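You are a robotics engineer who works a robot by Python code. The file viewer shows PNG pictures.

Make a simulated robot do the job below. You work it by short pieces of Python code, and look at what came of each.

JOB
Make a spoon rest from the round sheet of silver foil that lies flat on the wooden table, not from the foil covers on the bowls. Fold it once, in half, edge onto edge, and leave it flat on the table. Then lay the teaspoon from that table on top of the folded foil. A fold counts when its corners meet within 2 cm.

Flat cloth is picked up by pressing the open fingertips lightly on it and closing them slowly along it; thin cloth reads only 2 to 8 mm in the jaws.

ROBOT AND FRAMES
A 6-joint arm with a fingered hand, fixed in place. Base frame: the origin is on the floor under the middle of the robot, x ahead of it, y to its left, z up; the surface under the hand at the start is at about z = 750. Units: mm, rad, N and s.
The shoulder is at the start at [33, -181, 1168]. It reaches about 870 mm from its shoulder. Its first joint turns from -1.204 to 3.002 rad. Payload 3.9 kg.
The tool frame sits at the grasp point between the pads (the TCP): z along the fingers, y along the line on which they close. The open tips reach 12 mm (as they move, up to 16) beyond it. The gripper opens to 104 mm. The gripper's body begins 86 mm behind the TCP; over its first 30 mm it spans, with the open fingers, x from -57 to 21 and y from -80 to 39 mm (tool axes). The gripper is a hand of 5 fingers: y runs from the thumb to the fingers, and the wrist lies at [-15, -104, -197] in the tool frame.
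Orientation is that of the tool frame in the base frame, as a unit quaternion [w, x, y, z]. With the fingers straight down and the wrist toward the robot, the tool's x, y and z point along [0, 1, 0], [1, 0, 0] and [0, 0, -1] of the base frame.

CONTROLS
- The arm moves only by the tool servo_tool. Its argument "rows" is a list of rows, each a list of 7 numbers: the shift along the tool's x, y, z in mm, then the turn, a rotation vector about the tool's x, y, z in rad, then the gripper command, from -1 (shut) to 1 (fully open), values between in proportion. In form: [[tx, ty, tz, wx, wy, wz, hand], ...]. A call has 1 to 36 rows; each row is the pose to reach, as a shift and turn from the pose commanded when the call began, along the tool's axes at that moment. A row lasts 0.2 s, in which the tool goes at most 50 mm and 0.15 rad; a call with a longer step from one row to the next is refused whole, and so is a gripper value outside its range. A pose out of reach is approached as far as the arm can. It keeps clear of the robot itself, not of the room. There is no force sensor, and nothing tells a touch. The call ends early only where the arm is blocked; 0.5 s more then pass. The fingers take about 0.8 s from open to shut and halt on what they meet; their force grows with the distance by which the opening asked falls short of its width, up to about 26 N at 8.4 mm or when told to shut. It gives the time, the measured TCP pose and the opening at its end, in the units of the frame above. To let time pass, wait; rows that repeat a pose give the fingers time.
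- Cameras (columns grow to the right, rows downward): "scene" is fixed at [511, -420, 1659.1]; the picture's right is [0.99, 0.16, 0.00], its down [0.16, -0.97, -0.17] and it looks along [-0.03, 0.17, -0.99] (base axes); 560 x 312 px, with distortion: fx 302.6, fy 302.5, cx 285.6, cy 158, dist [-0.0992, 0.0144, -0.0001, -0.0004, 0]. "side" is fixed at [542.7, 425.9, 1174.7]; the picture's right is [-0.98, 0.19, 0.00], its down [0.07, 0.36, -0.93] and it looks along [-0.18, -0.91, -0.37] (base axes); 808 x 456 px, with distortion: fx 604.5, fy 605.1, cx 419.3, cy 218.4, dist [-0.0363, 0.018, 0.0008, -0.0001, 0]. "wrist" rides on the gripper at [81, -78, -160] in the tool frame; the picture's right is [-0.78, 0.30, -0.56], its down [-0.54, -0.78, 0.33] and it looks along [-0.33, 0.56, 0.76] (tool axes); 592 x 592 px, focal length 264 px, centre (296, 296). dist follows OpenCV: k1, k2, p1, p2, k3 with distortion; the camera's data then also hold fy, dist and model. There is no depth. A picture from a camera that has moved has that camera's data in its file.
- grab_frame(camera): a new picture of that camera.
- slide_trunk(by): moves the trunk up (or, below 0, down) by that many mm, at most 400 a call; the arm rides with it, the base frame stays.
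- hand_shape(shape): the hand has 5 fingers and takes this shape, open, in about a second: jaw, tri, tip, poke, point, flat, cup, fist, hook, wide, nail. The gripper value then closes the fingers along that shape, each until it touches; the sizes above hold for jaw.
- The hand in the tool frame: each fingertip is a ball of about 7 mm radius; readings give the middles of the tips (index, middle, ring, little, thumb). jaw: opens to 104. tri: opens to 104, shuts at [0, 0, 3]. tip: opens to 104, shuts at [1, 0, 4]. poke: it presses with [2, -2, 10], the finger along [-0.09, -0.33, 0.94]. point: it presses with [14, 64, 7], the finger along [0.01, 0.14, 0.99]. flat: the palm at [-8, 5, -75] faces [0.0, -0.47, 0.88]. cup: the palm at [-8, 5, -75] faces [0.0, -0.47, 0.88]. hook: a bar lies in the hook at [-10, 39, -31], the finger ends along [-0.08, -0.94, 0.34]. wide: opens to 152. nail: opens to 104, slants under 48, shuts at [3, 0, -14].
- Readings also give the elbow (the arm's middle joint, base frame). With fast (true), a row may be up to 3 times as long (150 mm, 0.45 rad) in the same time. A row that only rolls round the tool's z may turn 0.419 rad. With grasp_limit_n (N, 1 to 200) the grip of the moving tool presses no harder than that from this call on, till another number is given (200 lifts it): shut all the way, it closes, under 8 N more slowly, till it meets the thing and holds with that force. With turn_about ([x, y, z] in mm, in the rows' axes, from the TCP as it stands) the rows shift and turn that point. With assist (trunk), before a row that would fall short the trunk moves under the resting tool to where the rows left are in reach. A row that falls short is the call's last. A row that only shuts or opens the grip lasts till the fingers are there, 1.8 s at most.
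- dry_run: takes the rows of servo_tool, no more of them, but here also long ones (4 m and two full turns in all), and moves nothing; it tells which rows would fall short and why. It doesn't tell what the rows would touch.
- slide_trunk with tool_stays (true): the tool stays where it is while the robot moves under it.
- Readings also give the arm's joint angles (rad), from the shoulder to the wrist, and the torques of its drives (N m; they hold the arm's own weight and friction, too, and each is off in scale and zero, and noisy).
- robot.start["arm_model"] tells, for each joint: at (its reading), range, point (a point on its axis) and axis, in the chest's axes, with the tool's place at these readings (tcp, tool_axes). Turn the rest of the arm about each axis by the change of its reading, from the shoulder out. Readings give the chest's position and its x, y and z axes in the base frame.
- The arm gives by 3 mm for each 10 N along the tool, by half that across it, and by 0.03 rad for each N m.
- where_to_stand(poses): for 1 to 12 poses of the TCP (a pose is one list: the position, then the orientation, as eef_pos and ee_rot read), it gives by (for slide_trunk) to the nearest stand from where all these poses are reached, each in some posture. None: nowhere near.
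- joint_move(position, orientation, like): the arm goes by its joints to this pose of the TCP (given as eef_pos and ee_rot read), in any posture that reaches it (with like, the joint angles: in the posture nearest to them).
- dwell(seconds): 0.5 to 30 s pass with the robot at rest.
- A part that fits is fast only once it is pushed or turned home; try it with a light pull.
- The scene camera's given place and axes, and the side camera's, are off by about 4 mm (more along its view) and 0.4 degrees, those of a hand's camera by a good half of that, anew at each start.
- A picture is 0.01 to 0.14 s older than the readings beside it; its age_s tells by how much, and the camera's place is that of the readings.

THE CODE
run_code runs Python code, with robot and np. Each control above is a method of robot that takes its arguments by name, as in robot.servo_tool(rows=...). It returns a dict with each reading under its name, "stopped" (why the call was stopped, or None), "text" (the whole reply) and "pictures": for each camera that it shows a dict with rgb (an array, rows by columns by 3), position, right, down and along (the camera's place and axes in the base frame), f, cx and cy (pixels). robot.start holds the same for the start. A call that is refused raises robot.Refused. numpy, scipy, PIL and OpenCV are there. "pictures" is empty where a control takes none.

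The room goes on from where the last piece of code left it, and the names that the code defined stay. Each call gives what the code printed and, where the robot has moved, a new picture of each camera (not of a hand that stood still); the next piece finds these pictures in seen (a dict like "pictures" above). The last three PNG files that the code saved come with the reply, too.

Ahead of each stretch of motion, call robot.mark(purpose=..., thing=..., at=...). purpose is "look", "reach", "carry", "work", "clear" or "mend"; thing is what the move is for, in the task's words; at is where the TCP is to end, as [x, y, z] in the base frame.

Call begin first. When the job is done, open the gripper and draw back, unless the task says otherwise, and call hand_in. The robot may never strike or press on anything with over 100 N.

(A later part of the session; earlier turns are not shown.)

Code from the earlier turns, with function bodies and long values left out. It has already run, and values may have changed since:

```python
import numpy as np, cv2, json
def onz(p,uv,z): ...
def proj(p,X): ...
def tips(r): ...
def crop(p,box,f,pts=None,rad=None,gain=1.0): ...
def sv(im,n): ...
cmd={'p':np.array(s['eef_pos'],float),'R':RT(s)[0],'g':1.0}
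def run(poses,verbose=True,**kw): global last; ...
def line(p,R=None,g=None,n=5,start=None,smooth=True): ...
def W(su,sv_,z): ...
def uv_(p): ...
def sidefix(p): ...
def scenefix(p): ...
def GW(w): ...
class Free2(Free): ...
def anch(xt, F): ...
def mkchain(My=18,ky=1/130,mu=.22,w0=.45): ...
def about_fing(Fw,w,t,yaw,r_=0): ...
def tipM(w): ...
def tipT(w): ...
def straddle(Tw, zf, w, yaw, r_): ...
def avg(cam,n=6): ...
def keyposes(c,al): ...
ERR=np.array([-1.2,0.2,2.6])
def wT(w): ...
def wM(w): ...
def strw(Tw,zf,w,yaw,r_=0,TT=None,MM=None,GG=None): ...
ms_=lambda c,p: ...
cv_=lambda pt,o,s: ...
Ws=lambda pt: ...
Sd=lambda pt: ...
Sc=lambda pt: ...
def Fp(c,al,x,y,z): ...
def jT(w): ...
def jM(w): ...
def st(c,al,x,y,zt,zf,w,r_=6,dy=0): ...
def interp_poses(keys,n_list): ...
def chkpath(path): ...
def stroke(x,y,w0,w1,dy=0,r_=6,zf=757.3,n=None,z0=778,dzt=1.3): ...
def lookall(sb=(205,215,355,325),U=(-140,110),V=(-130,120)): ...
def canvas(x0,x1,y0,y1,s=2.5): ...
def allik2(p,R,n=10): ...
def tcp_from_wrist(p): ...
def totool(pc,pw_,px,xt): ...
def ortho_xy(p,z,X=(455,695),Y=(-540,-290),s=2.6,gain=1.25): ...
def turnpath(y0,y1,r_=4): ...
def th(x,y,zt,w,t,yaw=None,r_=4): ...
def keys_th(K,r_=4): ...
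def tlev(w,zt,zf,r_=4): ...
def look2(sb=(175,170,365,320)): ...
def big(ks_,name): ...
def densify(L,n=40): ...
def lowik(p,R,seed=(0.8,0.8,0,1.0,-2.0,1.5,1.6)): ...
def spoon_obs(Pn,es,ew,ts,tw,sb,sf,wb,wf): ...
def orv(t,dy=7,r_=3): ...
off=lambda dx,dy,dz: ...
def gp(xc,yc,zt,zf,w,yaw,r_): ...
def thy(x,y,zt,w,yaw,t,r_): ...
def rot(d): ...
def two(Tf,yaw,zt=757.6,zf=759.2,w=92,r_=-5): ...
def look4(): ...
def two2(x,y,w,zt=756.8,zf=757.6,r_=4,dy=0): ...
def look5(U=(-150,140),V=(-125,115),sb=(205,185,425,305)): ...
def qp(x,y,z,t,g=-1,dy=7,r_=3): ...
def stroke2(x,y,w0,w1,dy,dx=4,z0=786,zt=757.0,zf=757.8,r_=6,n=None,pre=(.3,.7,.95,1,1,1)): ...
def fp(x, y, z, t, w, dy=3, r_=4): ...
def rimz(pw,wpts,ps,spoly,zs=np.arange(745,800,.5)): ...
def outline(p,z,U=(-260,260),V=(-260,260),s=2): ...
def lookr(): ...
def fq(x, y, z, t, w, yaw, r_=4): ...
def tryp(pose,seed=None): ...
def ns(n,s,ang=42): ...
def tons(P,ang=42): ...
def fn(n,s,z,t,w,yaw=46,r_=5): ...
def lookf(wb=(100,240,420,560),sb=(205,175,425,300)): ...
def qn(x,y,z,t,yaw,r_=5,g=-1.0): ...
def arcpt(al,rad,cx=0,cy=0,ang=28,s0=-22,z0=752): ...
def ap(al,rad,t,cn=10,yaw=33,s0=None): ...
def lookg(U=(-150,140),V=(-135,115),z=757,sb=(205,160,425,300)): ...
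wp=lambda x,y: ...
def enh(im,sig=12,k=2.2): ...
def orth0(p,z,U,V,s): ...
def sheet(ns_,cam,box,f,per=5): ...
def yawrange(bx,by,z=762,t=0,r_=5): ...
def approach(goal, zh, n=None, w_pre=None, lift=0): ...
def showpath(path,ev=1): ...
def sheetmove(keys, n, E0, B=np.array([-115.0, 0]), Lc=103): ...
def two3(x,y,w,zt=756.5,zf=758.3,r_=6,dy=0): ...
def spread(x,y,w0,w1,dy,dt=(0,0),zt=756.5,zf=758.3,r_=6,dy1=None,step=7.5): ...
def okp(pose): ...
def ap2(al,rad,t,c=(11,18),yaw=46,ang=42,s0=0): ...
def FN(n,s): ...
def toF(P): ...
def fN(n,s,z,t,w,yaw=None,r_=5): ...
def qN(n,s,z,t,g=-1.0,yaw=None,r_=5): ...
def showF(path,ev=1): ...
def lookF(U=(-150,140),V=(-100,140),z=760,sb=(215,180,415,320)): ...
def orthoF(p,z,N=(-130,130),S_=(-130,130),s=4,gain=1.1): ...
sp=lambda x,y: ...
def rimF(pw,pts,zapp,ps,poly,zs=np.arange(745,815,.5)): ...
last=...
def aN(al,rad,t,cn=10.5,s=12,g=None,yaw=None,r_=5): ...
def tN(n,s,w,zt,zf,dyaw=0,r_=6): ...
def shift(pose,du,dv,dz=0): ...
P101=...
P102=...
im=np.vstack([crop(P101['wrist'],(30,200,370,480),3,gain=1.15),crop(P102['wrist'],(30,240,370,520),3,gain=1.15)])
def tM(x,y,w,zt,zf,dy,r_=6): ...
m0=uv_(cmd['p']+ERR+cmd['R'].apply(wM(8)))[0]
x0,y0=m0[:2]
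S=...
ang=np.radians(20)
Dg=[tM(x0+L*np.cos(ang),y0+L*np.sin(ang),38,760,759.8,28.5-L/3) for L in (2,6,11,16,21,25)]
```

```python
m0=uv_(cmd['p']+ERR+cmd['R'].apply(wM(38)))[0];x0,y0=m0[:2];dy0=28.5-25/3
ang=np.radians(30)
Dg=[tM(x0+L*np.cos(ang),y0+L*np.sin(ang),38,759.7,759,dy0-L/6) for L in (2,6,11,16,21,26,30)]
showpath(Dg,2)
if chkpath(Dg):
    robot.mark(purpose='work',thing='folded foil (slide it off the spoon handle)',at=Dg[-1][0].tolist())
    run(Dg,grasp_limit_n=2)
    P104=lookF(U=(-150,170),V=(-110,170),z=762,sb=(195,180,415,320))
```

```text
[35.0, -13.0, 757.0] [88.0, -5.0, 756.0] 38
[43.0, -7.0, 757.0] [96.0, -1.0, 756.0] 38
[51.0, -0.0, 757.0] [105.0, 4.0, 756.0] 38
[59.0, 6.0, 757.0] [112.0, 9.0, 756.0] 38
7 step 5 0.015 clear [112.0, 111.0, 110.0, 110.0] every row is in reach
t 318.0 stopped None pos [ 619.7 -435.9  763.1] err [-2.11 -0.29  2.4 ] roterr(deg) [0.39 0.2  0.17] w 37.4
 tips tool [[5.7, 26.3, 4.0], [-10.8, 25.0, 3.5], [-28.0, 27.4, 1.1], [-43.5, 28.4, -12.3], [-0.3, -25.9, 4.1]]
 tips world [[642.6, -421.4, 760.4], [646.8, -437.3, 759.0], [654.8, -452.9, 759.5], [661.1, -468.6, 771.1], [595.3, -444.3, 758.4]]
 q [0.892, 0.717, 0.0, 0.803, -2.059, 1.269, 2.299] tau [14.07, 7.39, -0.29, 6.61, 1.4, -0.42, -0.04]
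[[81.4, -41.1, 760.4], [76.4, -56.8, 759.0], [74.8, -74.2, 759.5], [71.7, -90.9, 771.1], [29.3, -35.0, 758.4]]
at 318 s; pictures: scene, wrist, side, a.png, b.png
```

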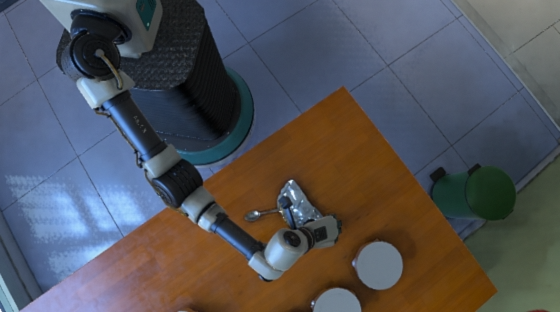

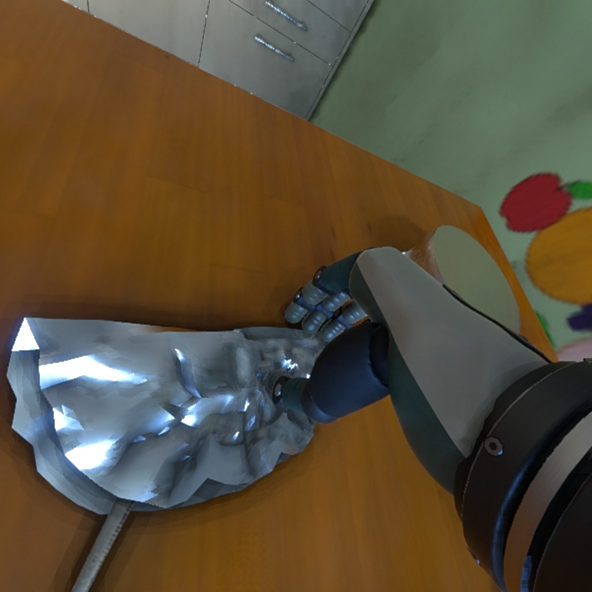

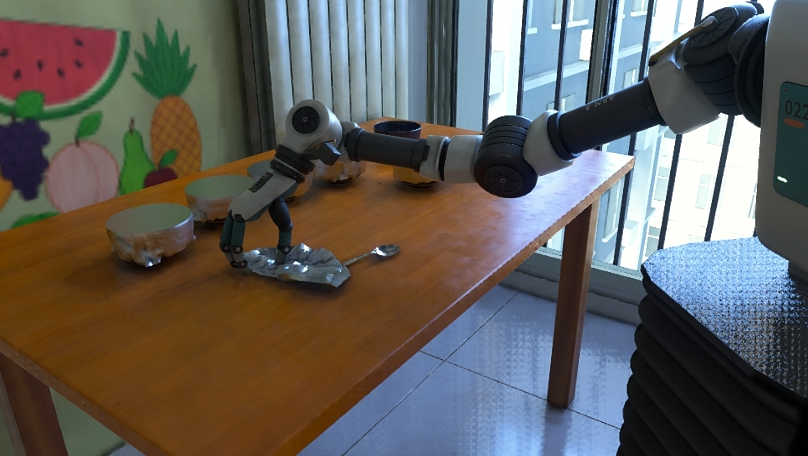

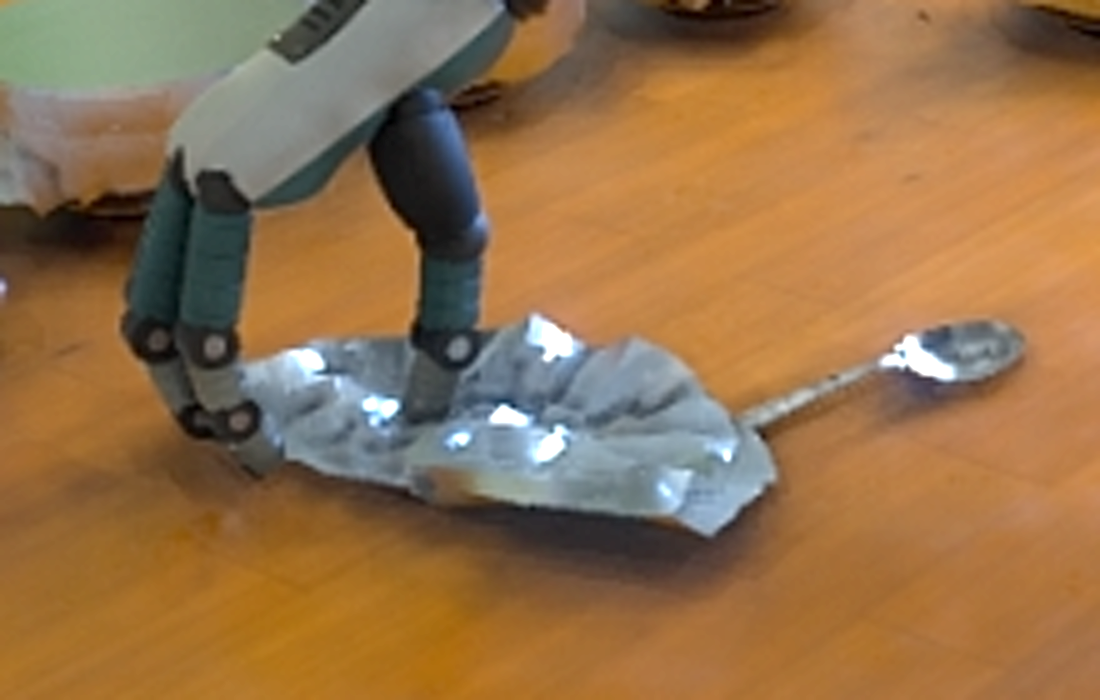

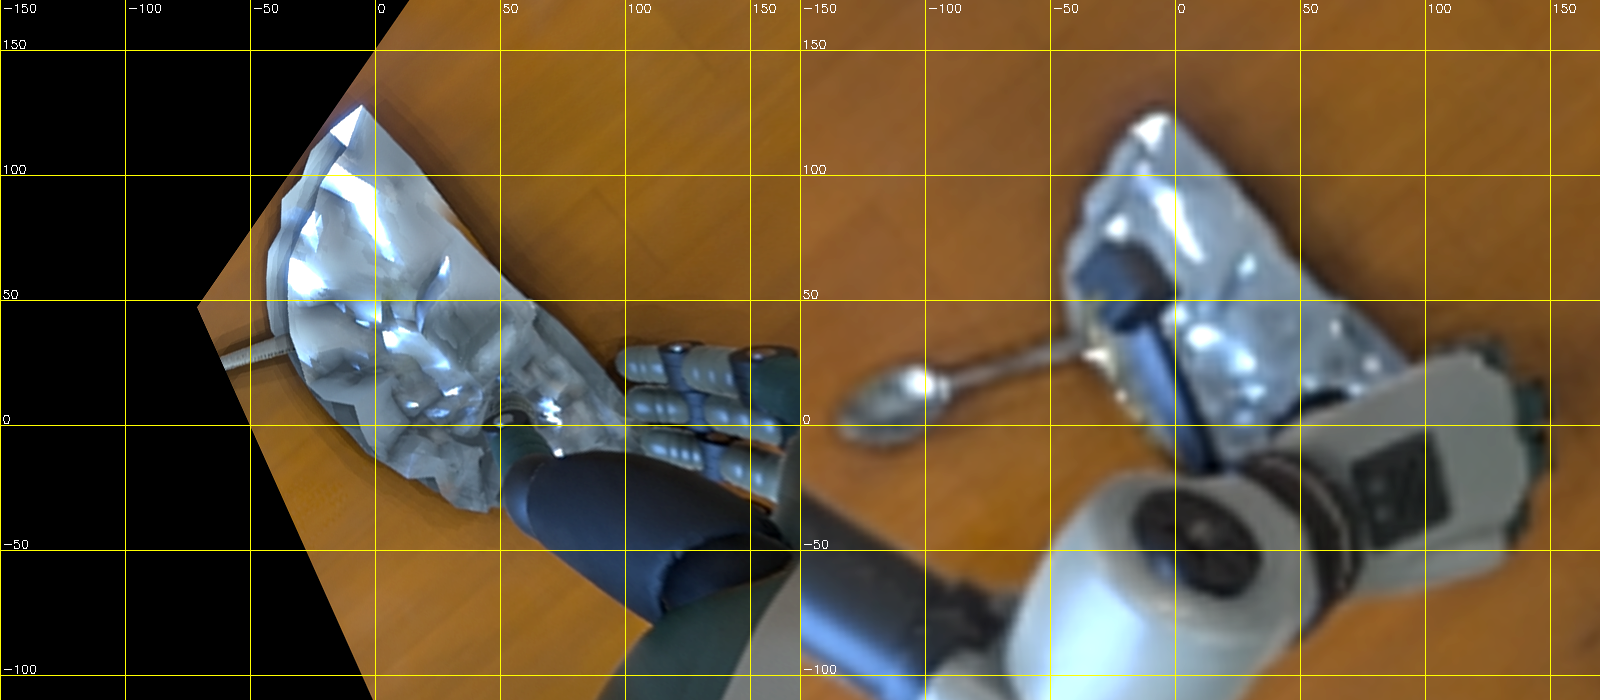

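```python
def cur_w(): return (cmd['g']+1)/2*152
def thumb_uv(): return uv_(cmd['p']+ERR+cmd['R'].apply(wT(cur_w())))[0]
x0,y0,_=thumb_uv();dy0=dy0-5;print(x0,y0,dy0)
pts=[(2,1),(6,3),(11,6),(17,10),(23,14),(29,19),(34,24),(38,29),(41,33)]
Dg=[two3(x0+dx,y0+dy_,38,759.7,759,6,dy0-3*(i+1)/len(pts)) for i,(dx,dy_) in enumerate(pts)]
if chkpath(Dg):
    robot.mark(purpose='work',thing='folded foil (slide it off the spoon handle)',at=Dg[-1][0].tolist())
    run(Dg,grasp_limit_n=2);dy0-=3
    P105=lookF(U=(-150,170),V=(-90,190),z=762,sb=(185,190,415,330))
```

```text
57.719720237414464 6.035409209917522 15.166666666666664
9 step 8 0.006 clear [110.0, 112.0, 114.0, 113.0] every row is in reach
t 320.3 stopped None pos [ 659.4 -402.1  763.2] err [-1.4  -0.95  2.5 ] roterr(deg) [ 0.04 -0.11  0.29] w 38.6
 tips tool [[5.7, 26.3, 4.0], [-10.3, 26.3, 4.1], [-28.0, 27.4, 1.1], [-43.5, 28.4, -12.3], [0.1, -26.4, 2.6]]
 tips world [[683.0, -388.8, 760.5], [687.5, -404.0, 758.7], [693.6, -420.9, 759.9], [699.1, -436.8, 771.6], [634.1, -409.2, 759.9]]
 q [0.991, 0.614, 0.0, 0.731, -2.204, 1.215, 2.367] tau [15.55, 4.94, -0.3, 5.77, 1.13, -0.36, -0.06]
[[133.0, -35.3, 760.5], [128.7, -50.6, 758.7], [124.8, -68.1, 759.9], [120.8, -84.4, 771.6], [80.8, -26.2, 759.9]]
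at 320 s; pictures: scene, wrist, side, a.png, b.png
```

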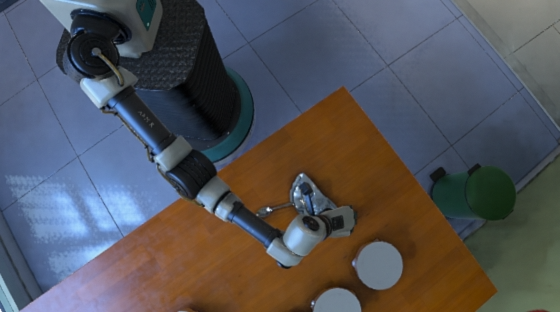

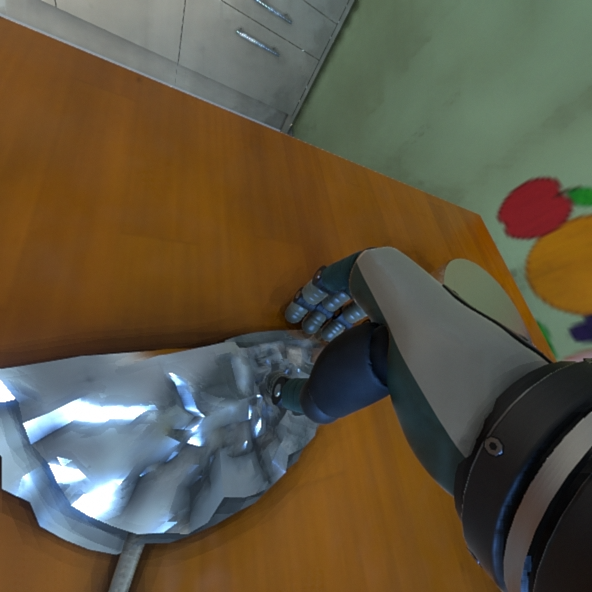

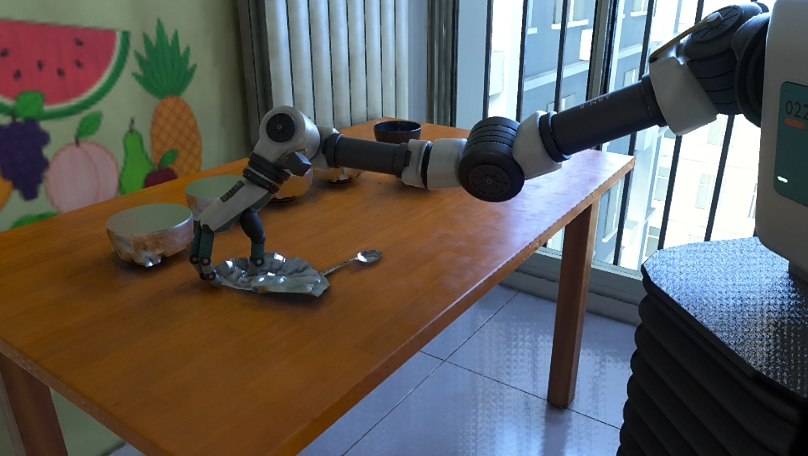

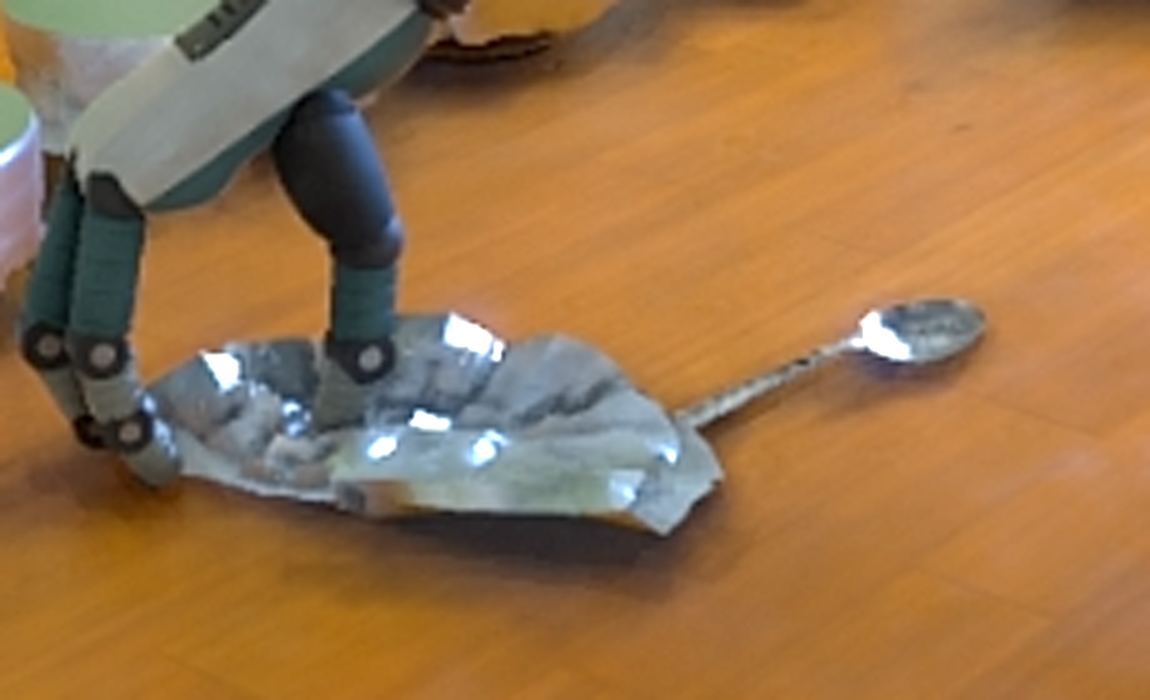

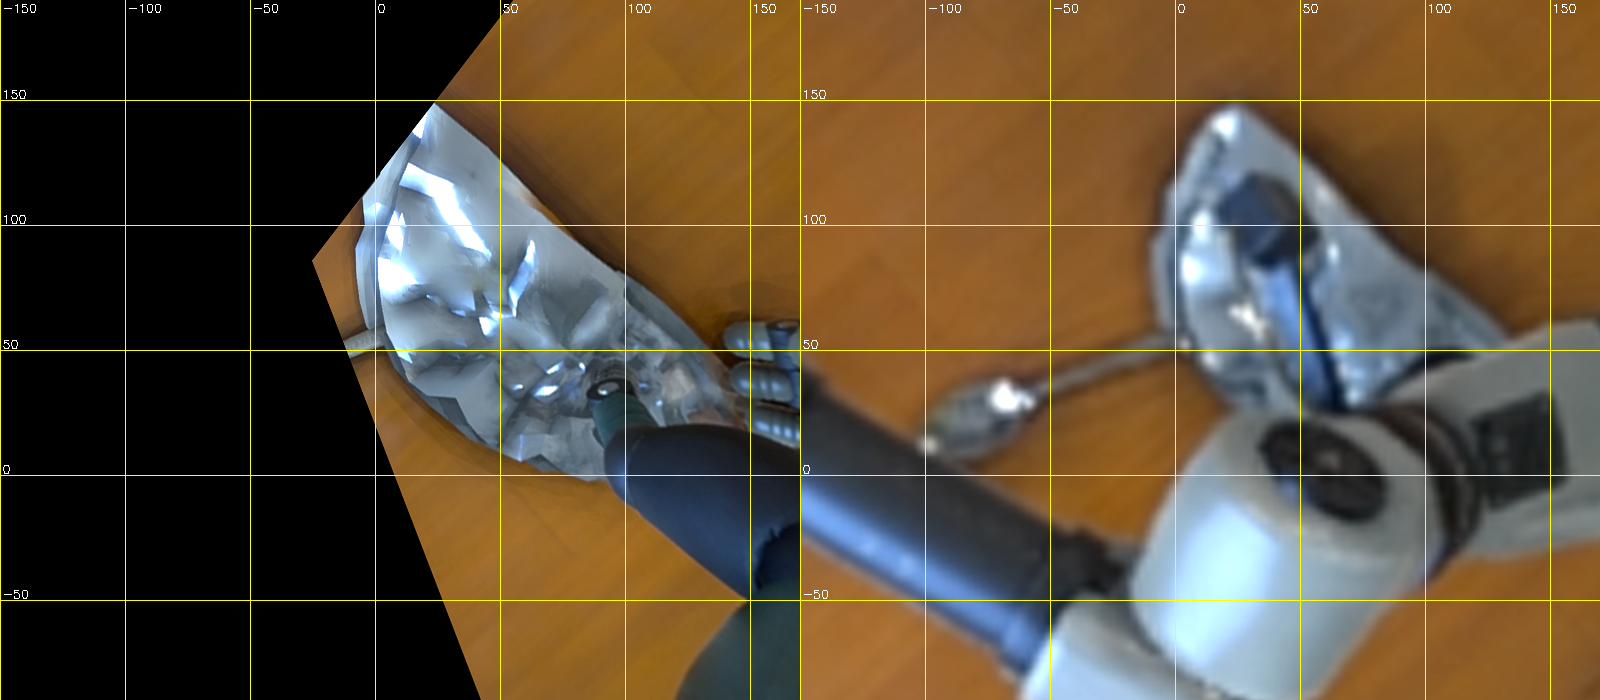

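```python
Pw=avg('wrist',6);Ps=avg('side',8)
sv(crop(Pw,(0,320,330,592),4,gain=1.2),'e')
sv(crop(sidefix(Ps),(205,235,395,315),8,None,7,1.6),'f')
```

```text
at 320 s; pictures: e.png, f.png
```

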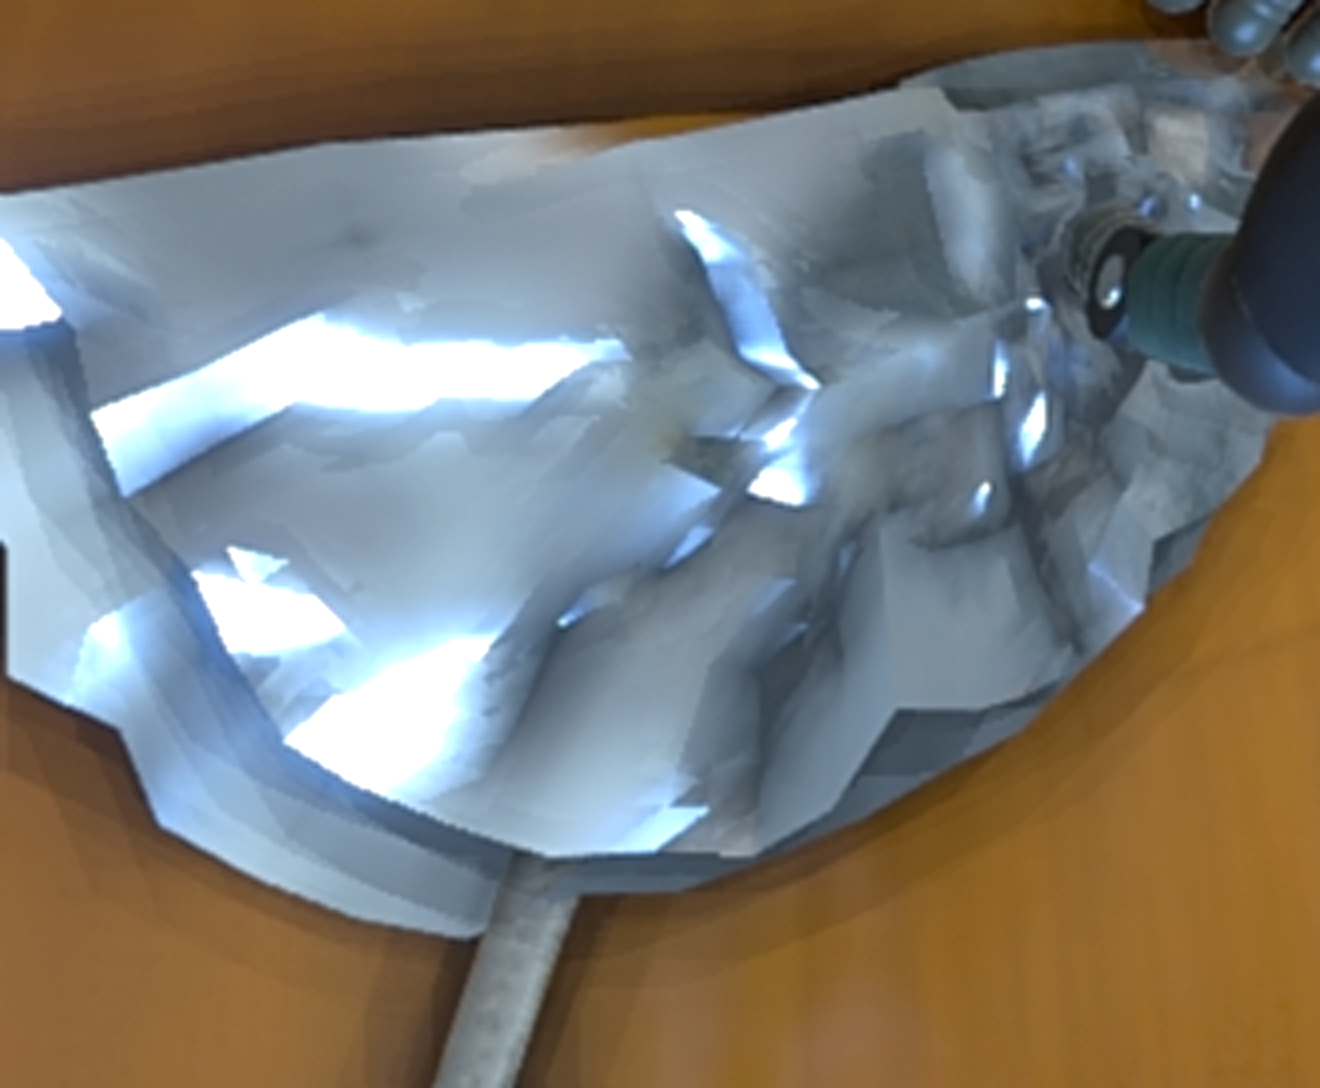

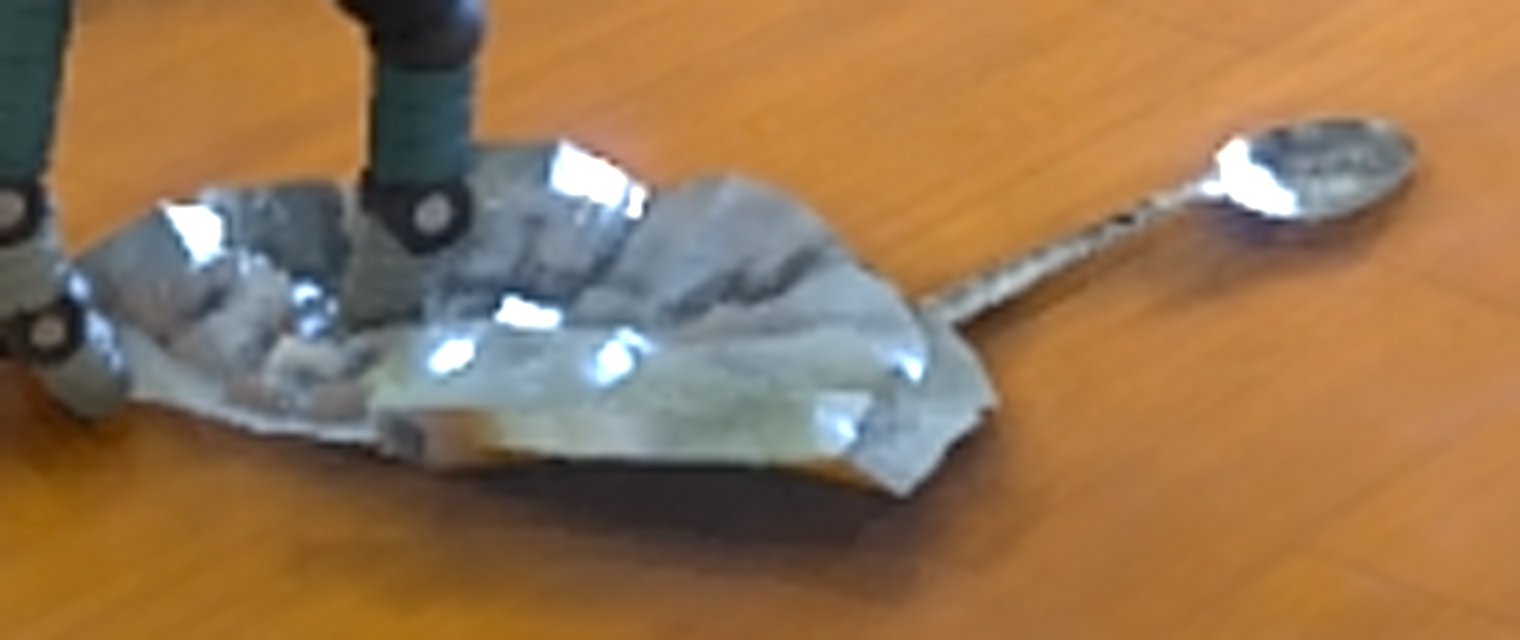

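```python
sf=sidefix(Ps);sc=scenefix(P105['scene'])
pxs=np.array([205+1320/8-.5,235+172/8-.5]);pxc=proj(sc,W(-81,22,762)[None])[0]
for z in (754,757,760,763): print(z,np.round(uv_(onz(sf,[pxs],z)),1),np.round(uv_(onz(sc,[pxc],z)),1))
for dyy in (4,8,12):
    g=two3(-79,23,110,760,761,6,dyy);showpath([g]);print(okp(g),okp((g[0]+[0,0,45],g[1],g[2])));g=two3(-120,17,152,760,761,6,dyy);showpath([g]);print(okp(g))
```

```text
754 [[-83.   13.1 754. ]] [[-81.6  21.9 754. ]]
757 [[-82.   19.3 757. ]] [[-81.3  21.9 757. ]]
760 [[-80.9  25.4 760. ]] [[-81.1  22.  760. ]]
763 [[-79.8  31.6 763. ]] [[-80.9  22.  763. ]]
[-78.0, 23.0, 757.0] [47.0, 20.0, 758.0] 110
(0.0, np.float64(1.39), 0.2, 113) (0.0, np.float64(1.44), 0.13, 136)
[-119.0, 17.0, 757.0] [48.0, 17.0, 758.0] 152
(0.0, np.float64(1.42), 0.21, 124)
[-78.0, 23.0, 757.0] [47.0, 29.0, 758.0] 110
(0.0, np.float64(1.37), 0.29, 109) (0.0, np.float64(1.42), 0.22, 131)
[-119.0, 17.0, 757.0] [47.0, 29.0, 758.0] 152
(0.0, np.float64(1.4), 0.3, 120)
[-78.0, 23.0, 757.0] [46.0, 38.0, 758.0] 110
(0.0, np.float64(1.35), 0.38, 106) (0.0, np.float64(1.4), 0.31, 127)
[-119.0, 17.0, 757.0] [46.0, 40.0, 758.0] 152
(0.0, np.float64(1.39), 0.38, 115)
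at 320 s; pictures: none, as the robot has not moved
```

```python
gC=two3(-80,22,110,760,761,6,7)
p0,R0_,g0_=cmd['p'].copy(),cmd['R'],cmd['g']
A=[(p0+[0,0,8],R0_,g0_),(p0+[-2,0,24],R0_,g0_)]
A+=line(gC[0]+[0,0,42],gC[1],GW(106),7,start=(p0+[-4,0,40],R0_,g0_))
showpath(A)
if chkpath(A):
    robot.mark(purpose='mend',thing='teaspoon (draw its handle out of the fold)',at=gC[0].tolist())
    run(A[:2],verbose=False,grasp_limit_n=2) if False else None
    run(A,grasp_limit_n=200)
    P106=lookF(U=(-150,170),V=(-90,190),z=760,sb=(185,190,415,330))
```

```text
[100.0, 39.0, 765.0] [154.0, 39.0, 764.0] 38
[98.0, 39.0, 781.0] [152.0, 39.0, 780.0] 38
[86.0, 38.0, 797.0] [144.0, 38.0, 796.0] 42
[62.0, 35.0, 797.0] [129.0, 37.0, 797.0] 51
[28.0, 32.0, 797.0] [108.0, 35.0, 797.0] 65
[-9.0, 28.0, 797.0] [85.0, 32.0, 797.0] 79
[-43.0, 25.0, 797.0] [65.0, 29.0, 798.0] 93
[-67.0, 23.0, 798.0] [50.0, 27.0, 799.0] 102
[-77.0, 22.0, 798.0] [44.0, 26.0, 799.0] 106
9 step 30 0.019 clear [116.0, 107.0, 110.0, 132.0] every row is in reach
t 322.6 stopped None pos [ 517.7 -426.3  804.1] err [-1.63 -0.45  2.61] roterr(deg) [-0.01 -0.11  0.22] w 105.9
 tips tool [[5.8, 59.6, 2.0], [-10.6, 60.7, 3.6], [-27.8, 59.8, -0.8], [-42.4, 58.7, -19.2], [0.0, -60.0, 1.5]]
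 tips world [[575.0, -408.8, 804.3], [579.3, -424.4, 801.0], [581.8, -441.9, 803.6], [583.5, -458.3, 820.3], [458.9, -437.8, 801.1]]
 q [0.38, 1.093, 0.0, 1.436, -1.765, 1.11, 2.808] tau [10.15, 11.96, -0.37, 3.09, 1.44, -0.61, -0.12]
[[31.2, 5.8, 804.3], [26.4, -9.6, 801.0], [19.2, -25.7, 803.6], [11.8, -40.4, 820.3], [-82.3, 43.8, 801.1]]
at 323 s; pictures: scene, wrist, side, a.png, b.png
```

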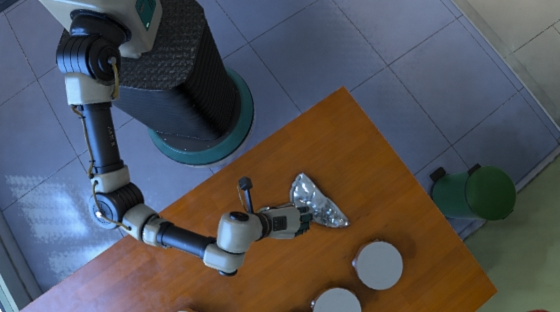

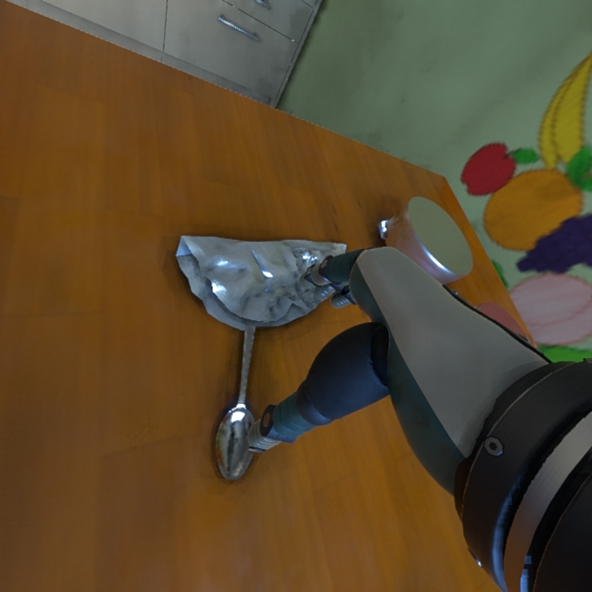

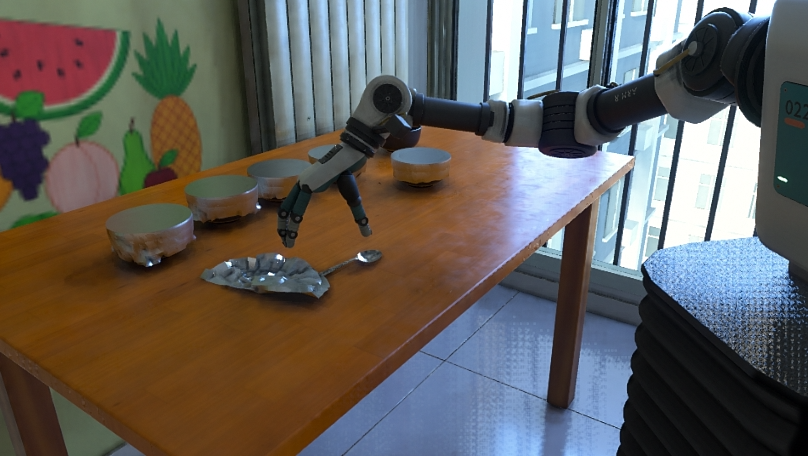

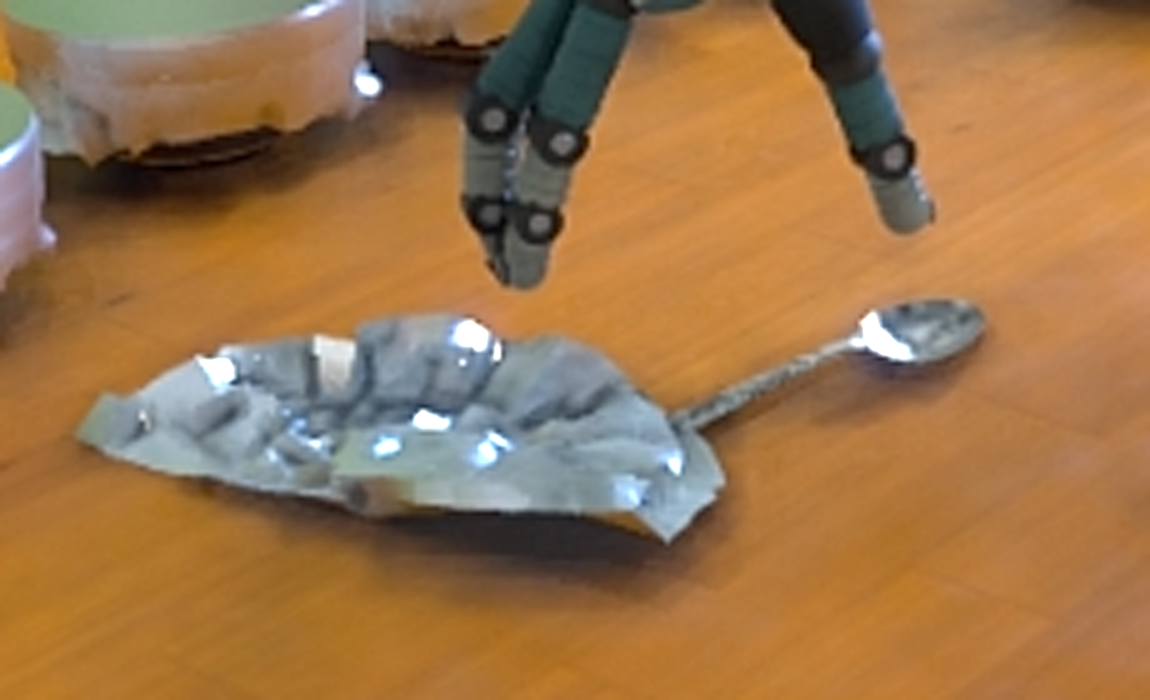

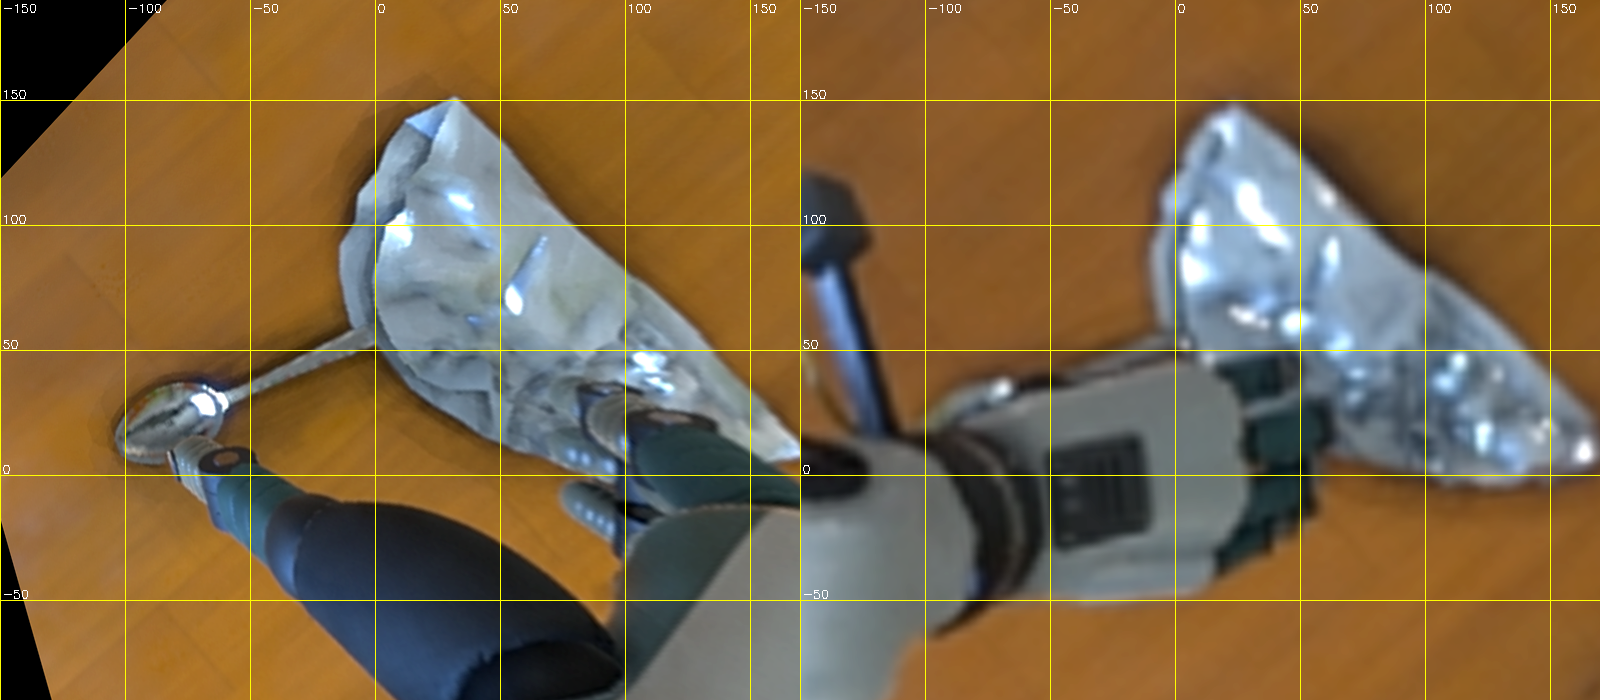

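```python
gC=two3(-81,21.5,113,761,761,6,8)
def sh(pose,du,dv,dz,w=None): 
    p,R,g=shift(pose,du,dv,dz);return (p,R,g if w is None else GW(w))
D=[sh(gC,8,3,36),sh(gC,8,3,27),sh(gC,6,2,18),sh(gC,3,1,10),sh(gC,1,0,4),sh(gC,0,0,1),gC]
showpath(D,2)
if chkpath(D):
    robot.mark(purpose='mend',thing='teaspoon (draw its handle out of the fold)',at=gC[0].tolist())
    run(D,grasp_limit_n=2)
    P107=lookF(U=(-150,170),V=(-90,190),z=760,sb=(185,190,415,330));print(uv_(tips(last)).round(1))
```

```text
[-72.0, 24.0, 794.0] [56.0, 31.0, 794.0] 113
[-74.0, 23.0, 776.0] [54.0, 30.0, 776.0] 113
[-79.0, 21.0, 762.0] [49.0, 28.0, 762.0] 113
[-80.0, 21.0, 758.0] [48.0, 28.0, 758.0] 113
7 step 11 0.019 clear [119.0, 112.0, 109.0, 109.0] every row is in reach
t 324.2 stopped None pos [ 518.8 -425.1  761.7] err [-0.83 -0.14  2.54] roterr(deg) [ 0.16  0.2  -0.09] w 112.7
 tips tool [[5.6, 63.7, 0.4], [-10.8, 63.1, 2.0], [-27.9, 64.2, -1.5], [-42.8, 61.5, -21.4], [0.4, -63.9, -0.5]]
 tips world [[580.0, -406.5, 762.7], [582.7, -422.4, 759.3], [587.4, -439.2, 761.0], [588.0, -456.4, 779.1], [456.2, -437.9, 761.4]]
 q [0.365, 1.012, 0.0, 1.374, -1.806, 1.087, 2.728] tau [9.61, 10.98, -0.38, 3.21, 1.1, -0.44, -0.18]
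[[36.6, 5.2, 762.7], [30.5, -9.7, 759.3], [25.4, -26.4, 761.0], [16.6, -41.2, 779.1], [-84.6, 45.1, 761.4]]
[[ 44.7  44.  762.7]
 [ 46.4  28.  759.3]
 [ 49.9  10.9 761. ]
 [ 49.3  -6.3 779.1]
 [-80.9  21.3 761.4]]
at 324 s; pictures: scene, wrist, side, a.png, b.png
```

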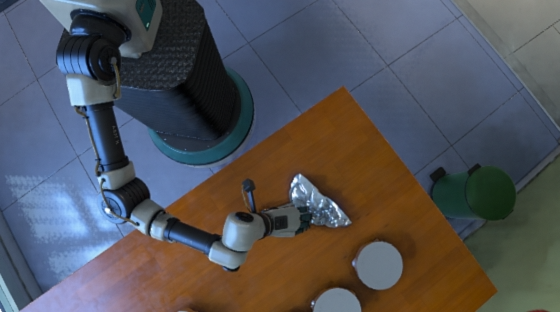

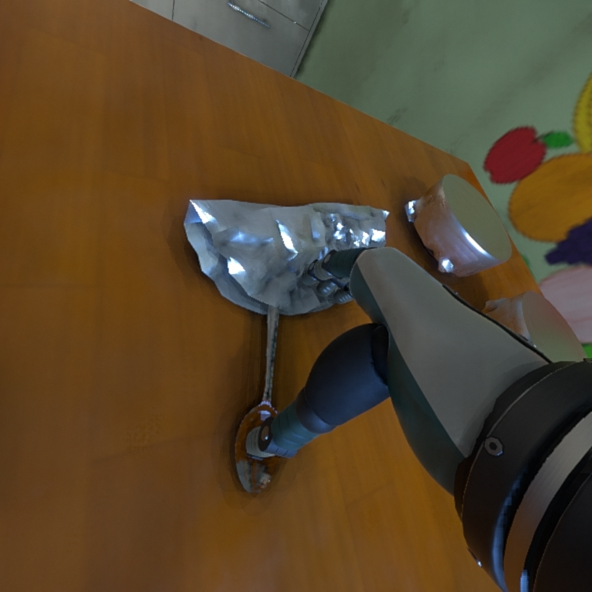

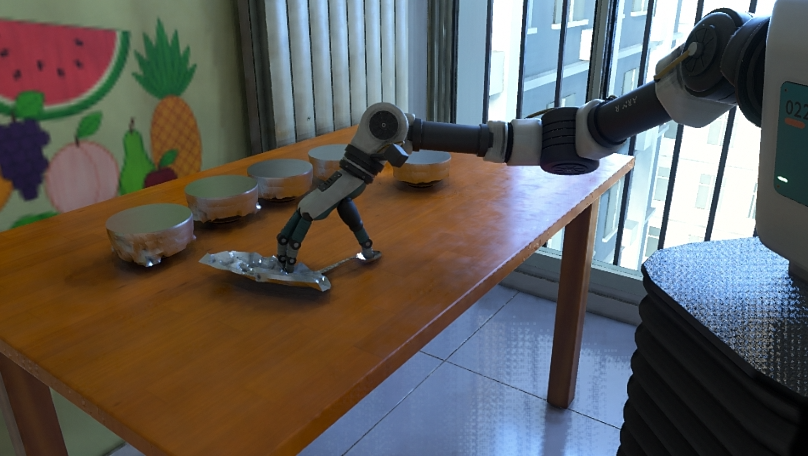

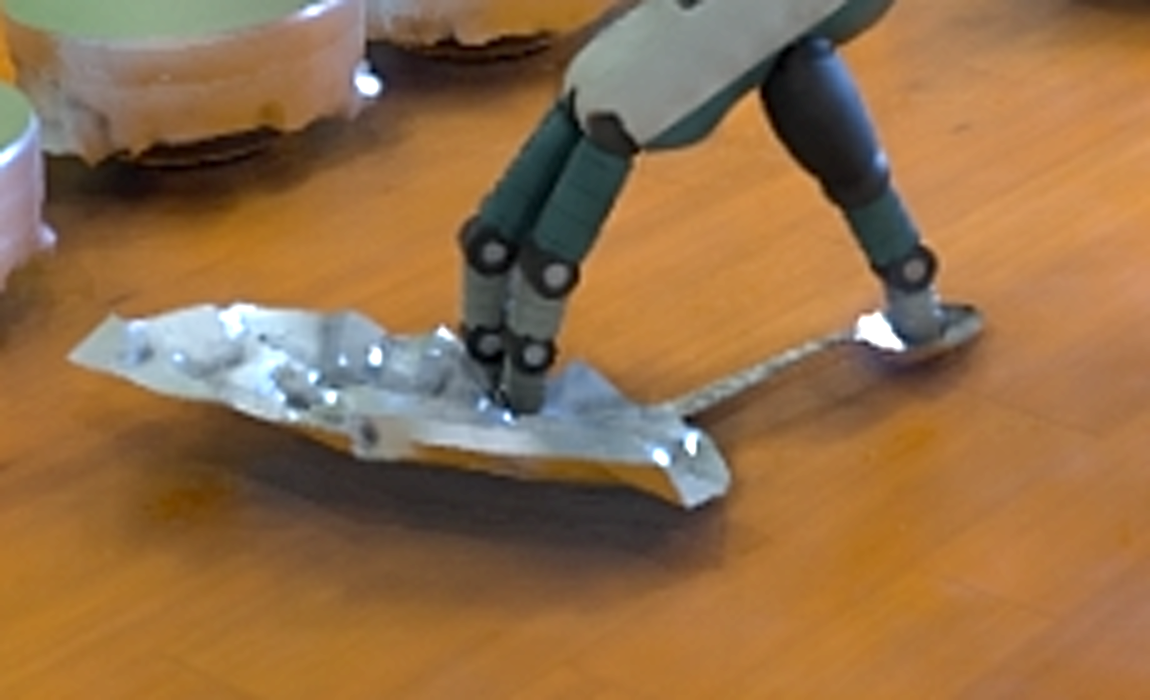

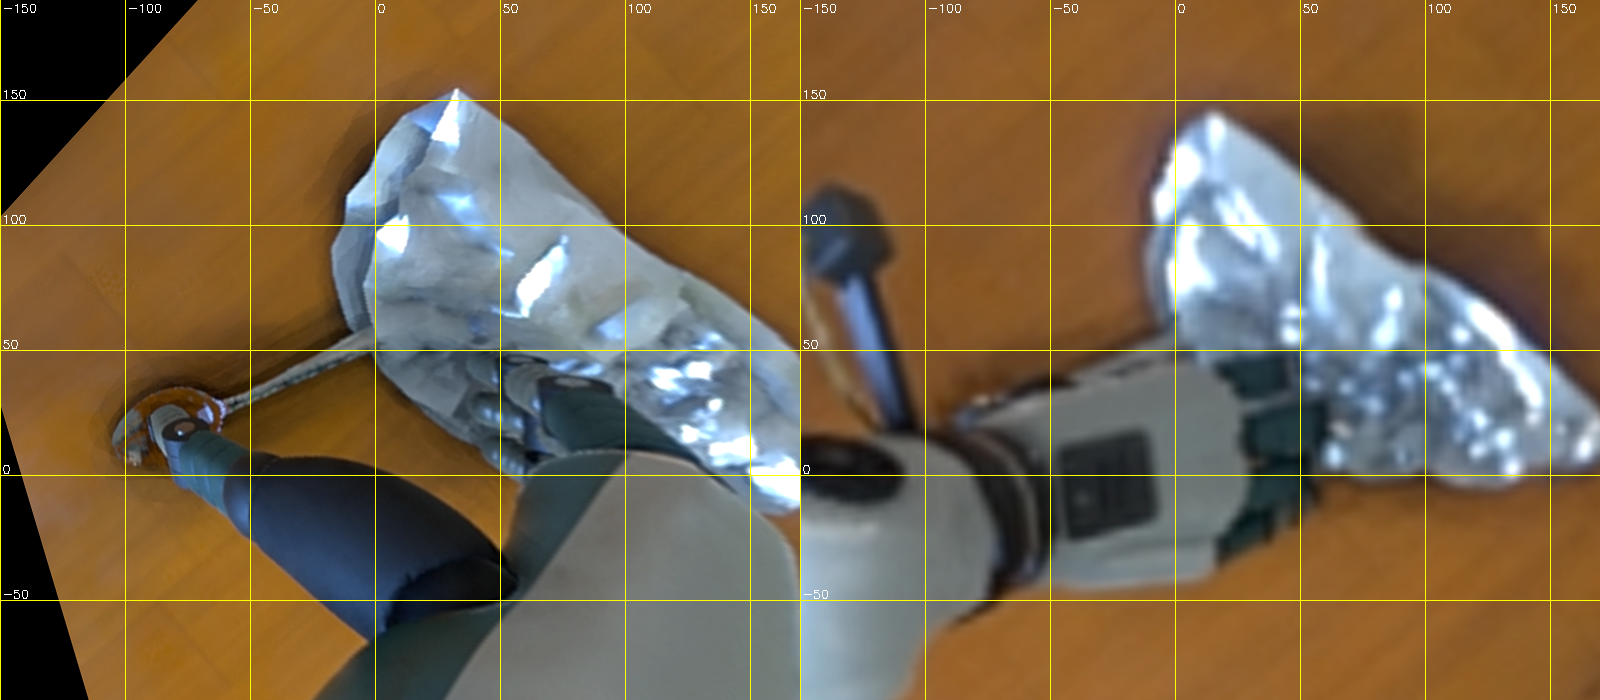

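```python
m0=uv_(cmd['p']+ERR+cmd['R'].apply(wM(113)))[0];x0,y0=m0[:2]
S=[tM(x0,y0,w,760.5,760,8) for w in (117,122,128,134,140,146,152,152)]
showpath(S,2)
if chkpath(S):
    robot.mark(purpose='mend',thing='teaspoon (draw its handle out of the fold)',at=S[-1][0].tolist())
    run(S,grasp_limit_n=3)
    P108=lookF(U=(-150,170),V=(-90,190),z=758,sb=(185,190,415,330));print(uv_(tips(last)).round(1))
```

```text
[-84.0, 21.0, 758.0] [48.0, 28.0, 757.0] 117
[-95.0, 19.0, 758.0] [48.0, 28.0, 757.0] 128
[-106.0, 17.0, 758.0] [48.0, 28.0, 757.0] 140
[-118.0, 16.0, 758.0] [48.0, 28.0, 757.0] 152
8 step 4 0.004 clear [109.0, 114.0, 109.0, 109.0] every row is in reach
t 326.4 stopped None pos [ 500.7 -429.8  746.3] err [ 0.32 -2.21  1.41] roterr(deg) [ 0.24 -0.17 -0.09] w 151.8
 tips tool [[6.4, 82.9, -13.8], [-11.6, 82.5, -13.4], [-27.7, 84.3, -16.8], [-45.5, 78.3, -38.0], [0.0, -84.2, -17.0]]
 tips world [[580.6, -408.0, 761.8], [583.9, -425.5, 759.4], [589.1, -441.2, 761.1], [587.1, -462.0, 780.2], [418.5, -449.0, 762.1]]
 q [0.25, 1.07, 0.0, 1.408, -1.73, 0.995, 2.723] tau [9.01, 12.45, -0.33, 3.51, 1.38, -0.61, -0.11]
[[36.4, 3.6, 761.8], [29.8, -13.0, 759.4], [25.7, -29.0, 761.1], [12.8, -45.5, 780.2], [-122.4, 56.1, 762.1]]
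[[  45.3   42.5  761.8]
 [  47.4   24.8  759.4]
 [  51.4    8.8  761.1]
 [  48.   -11.9  780.2]
 [-119.3   12.9  762.1]]
at 326 s; pictures: scene, wrist, side, a.png, b.png
```

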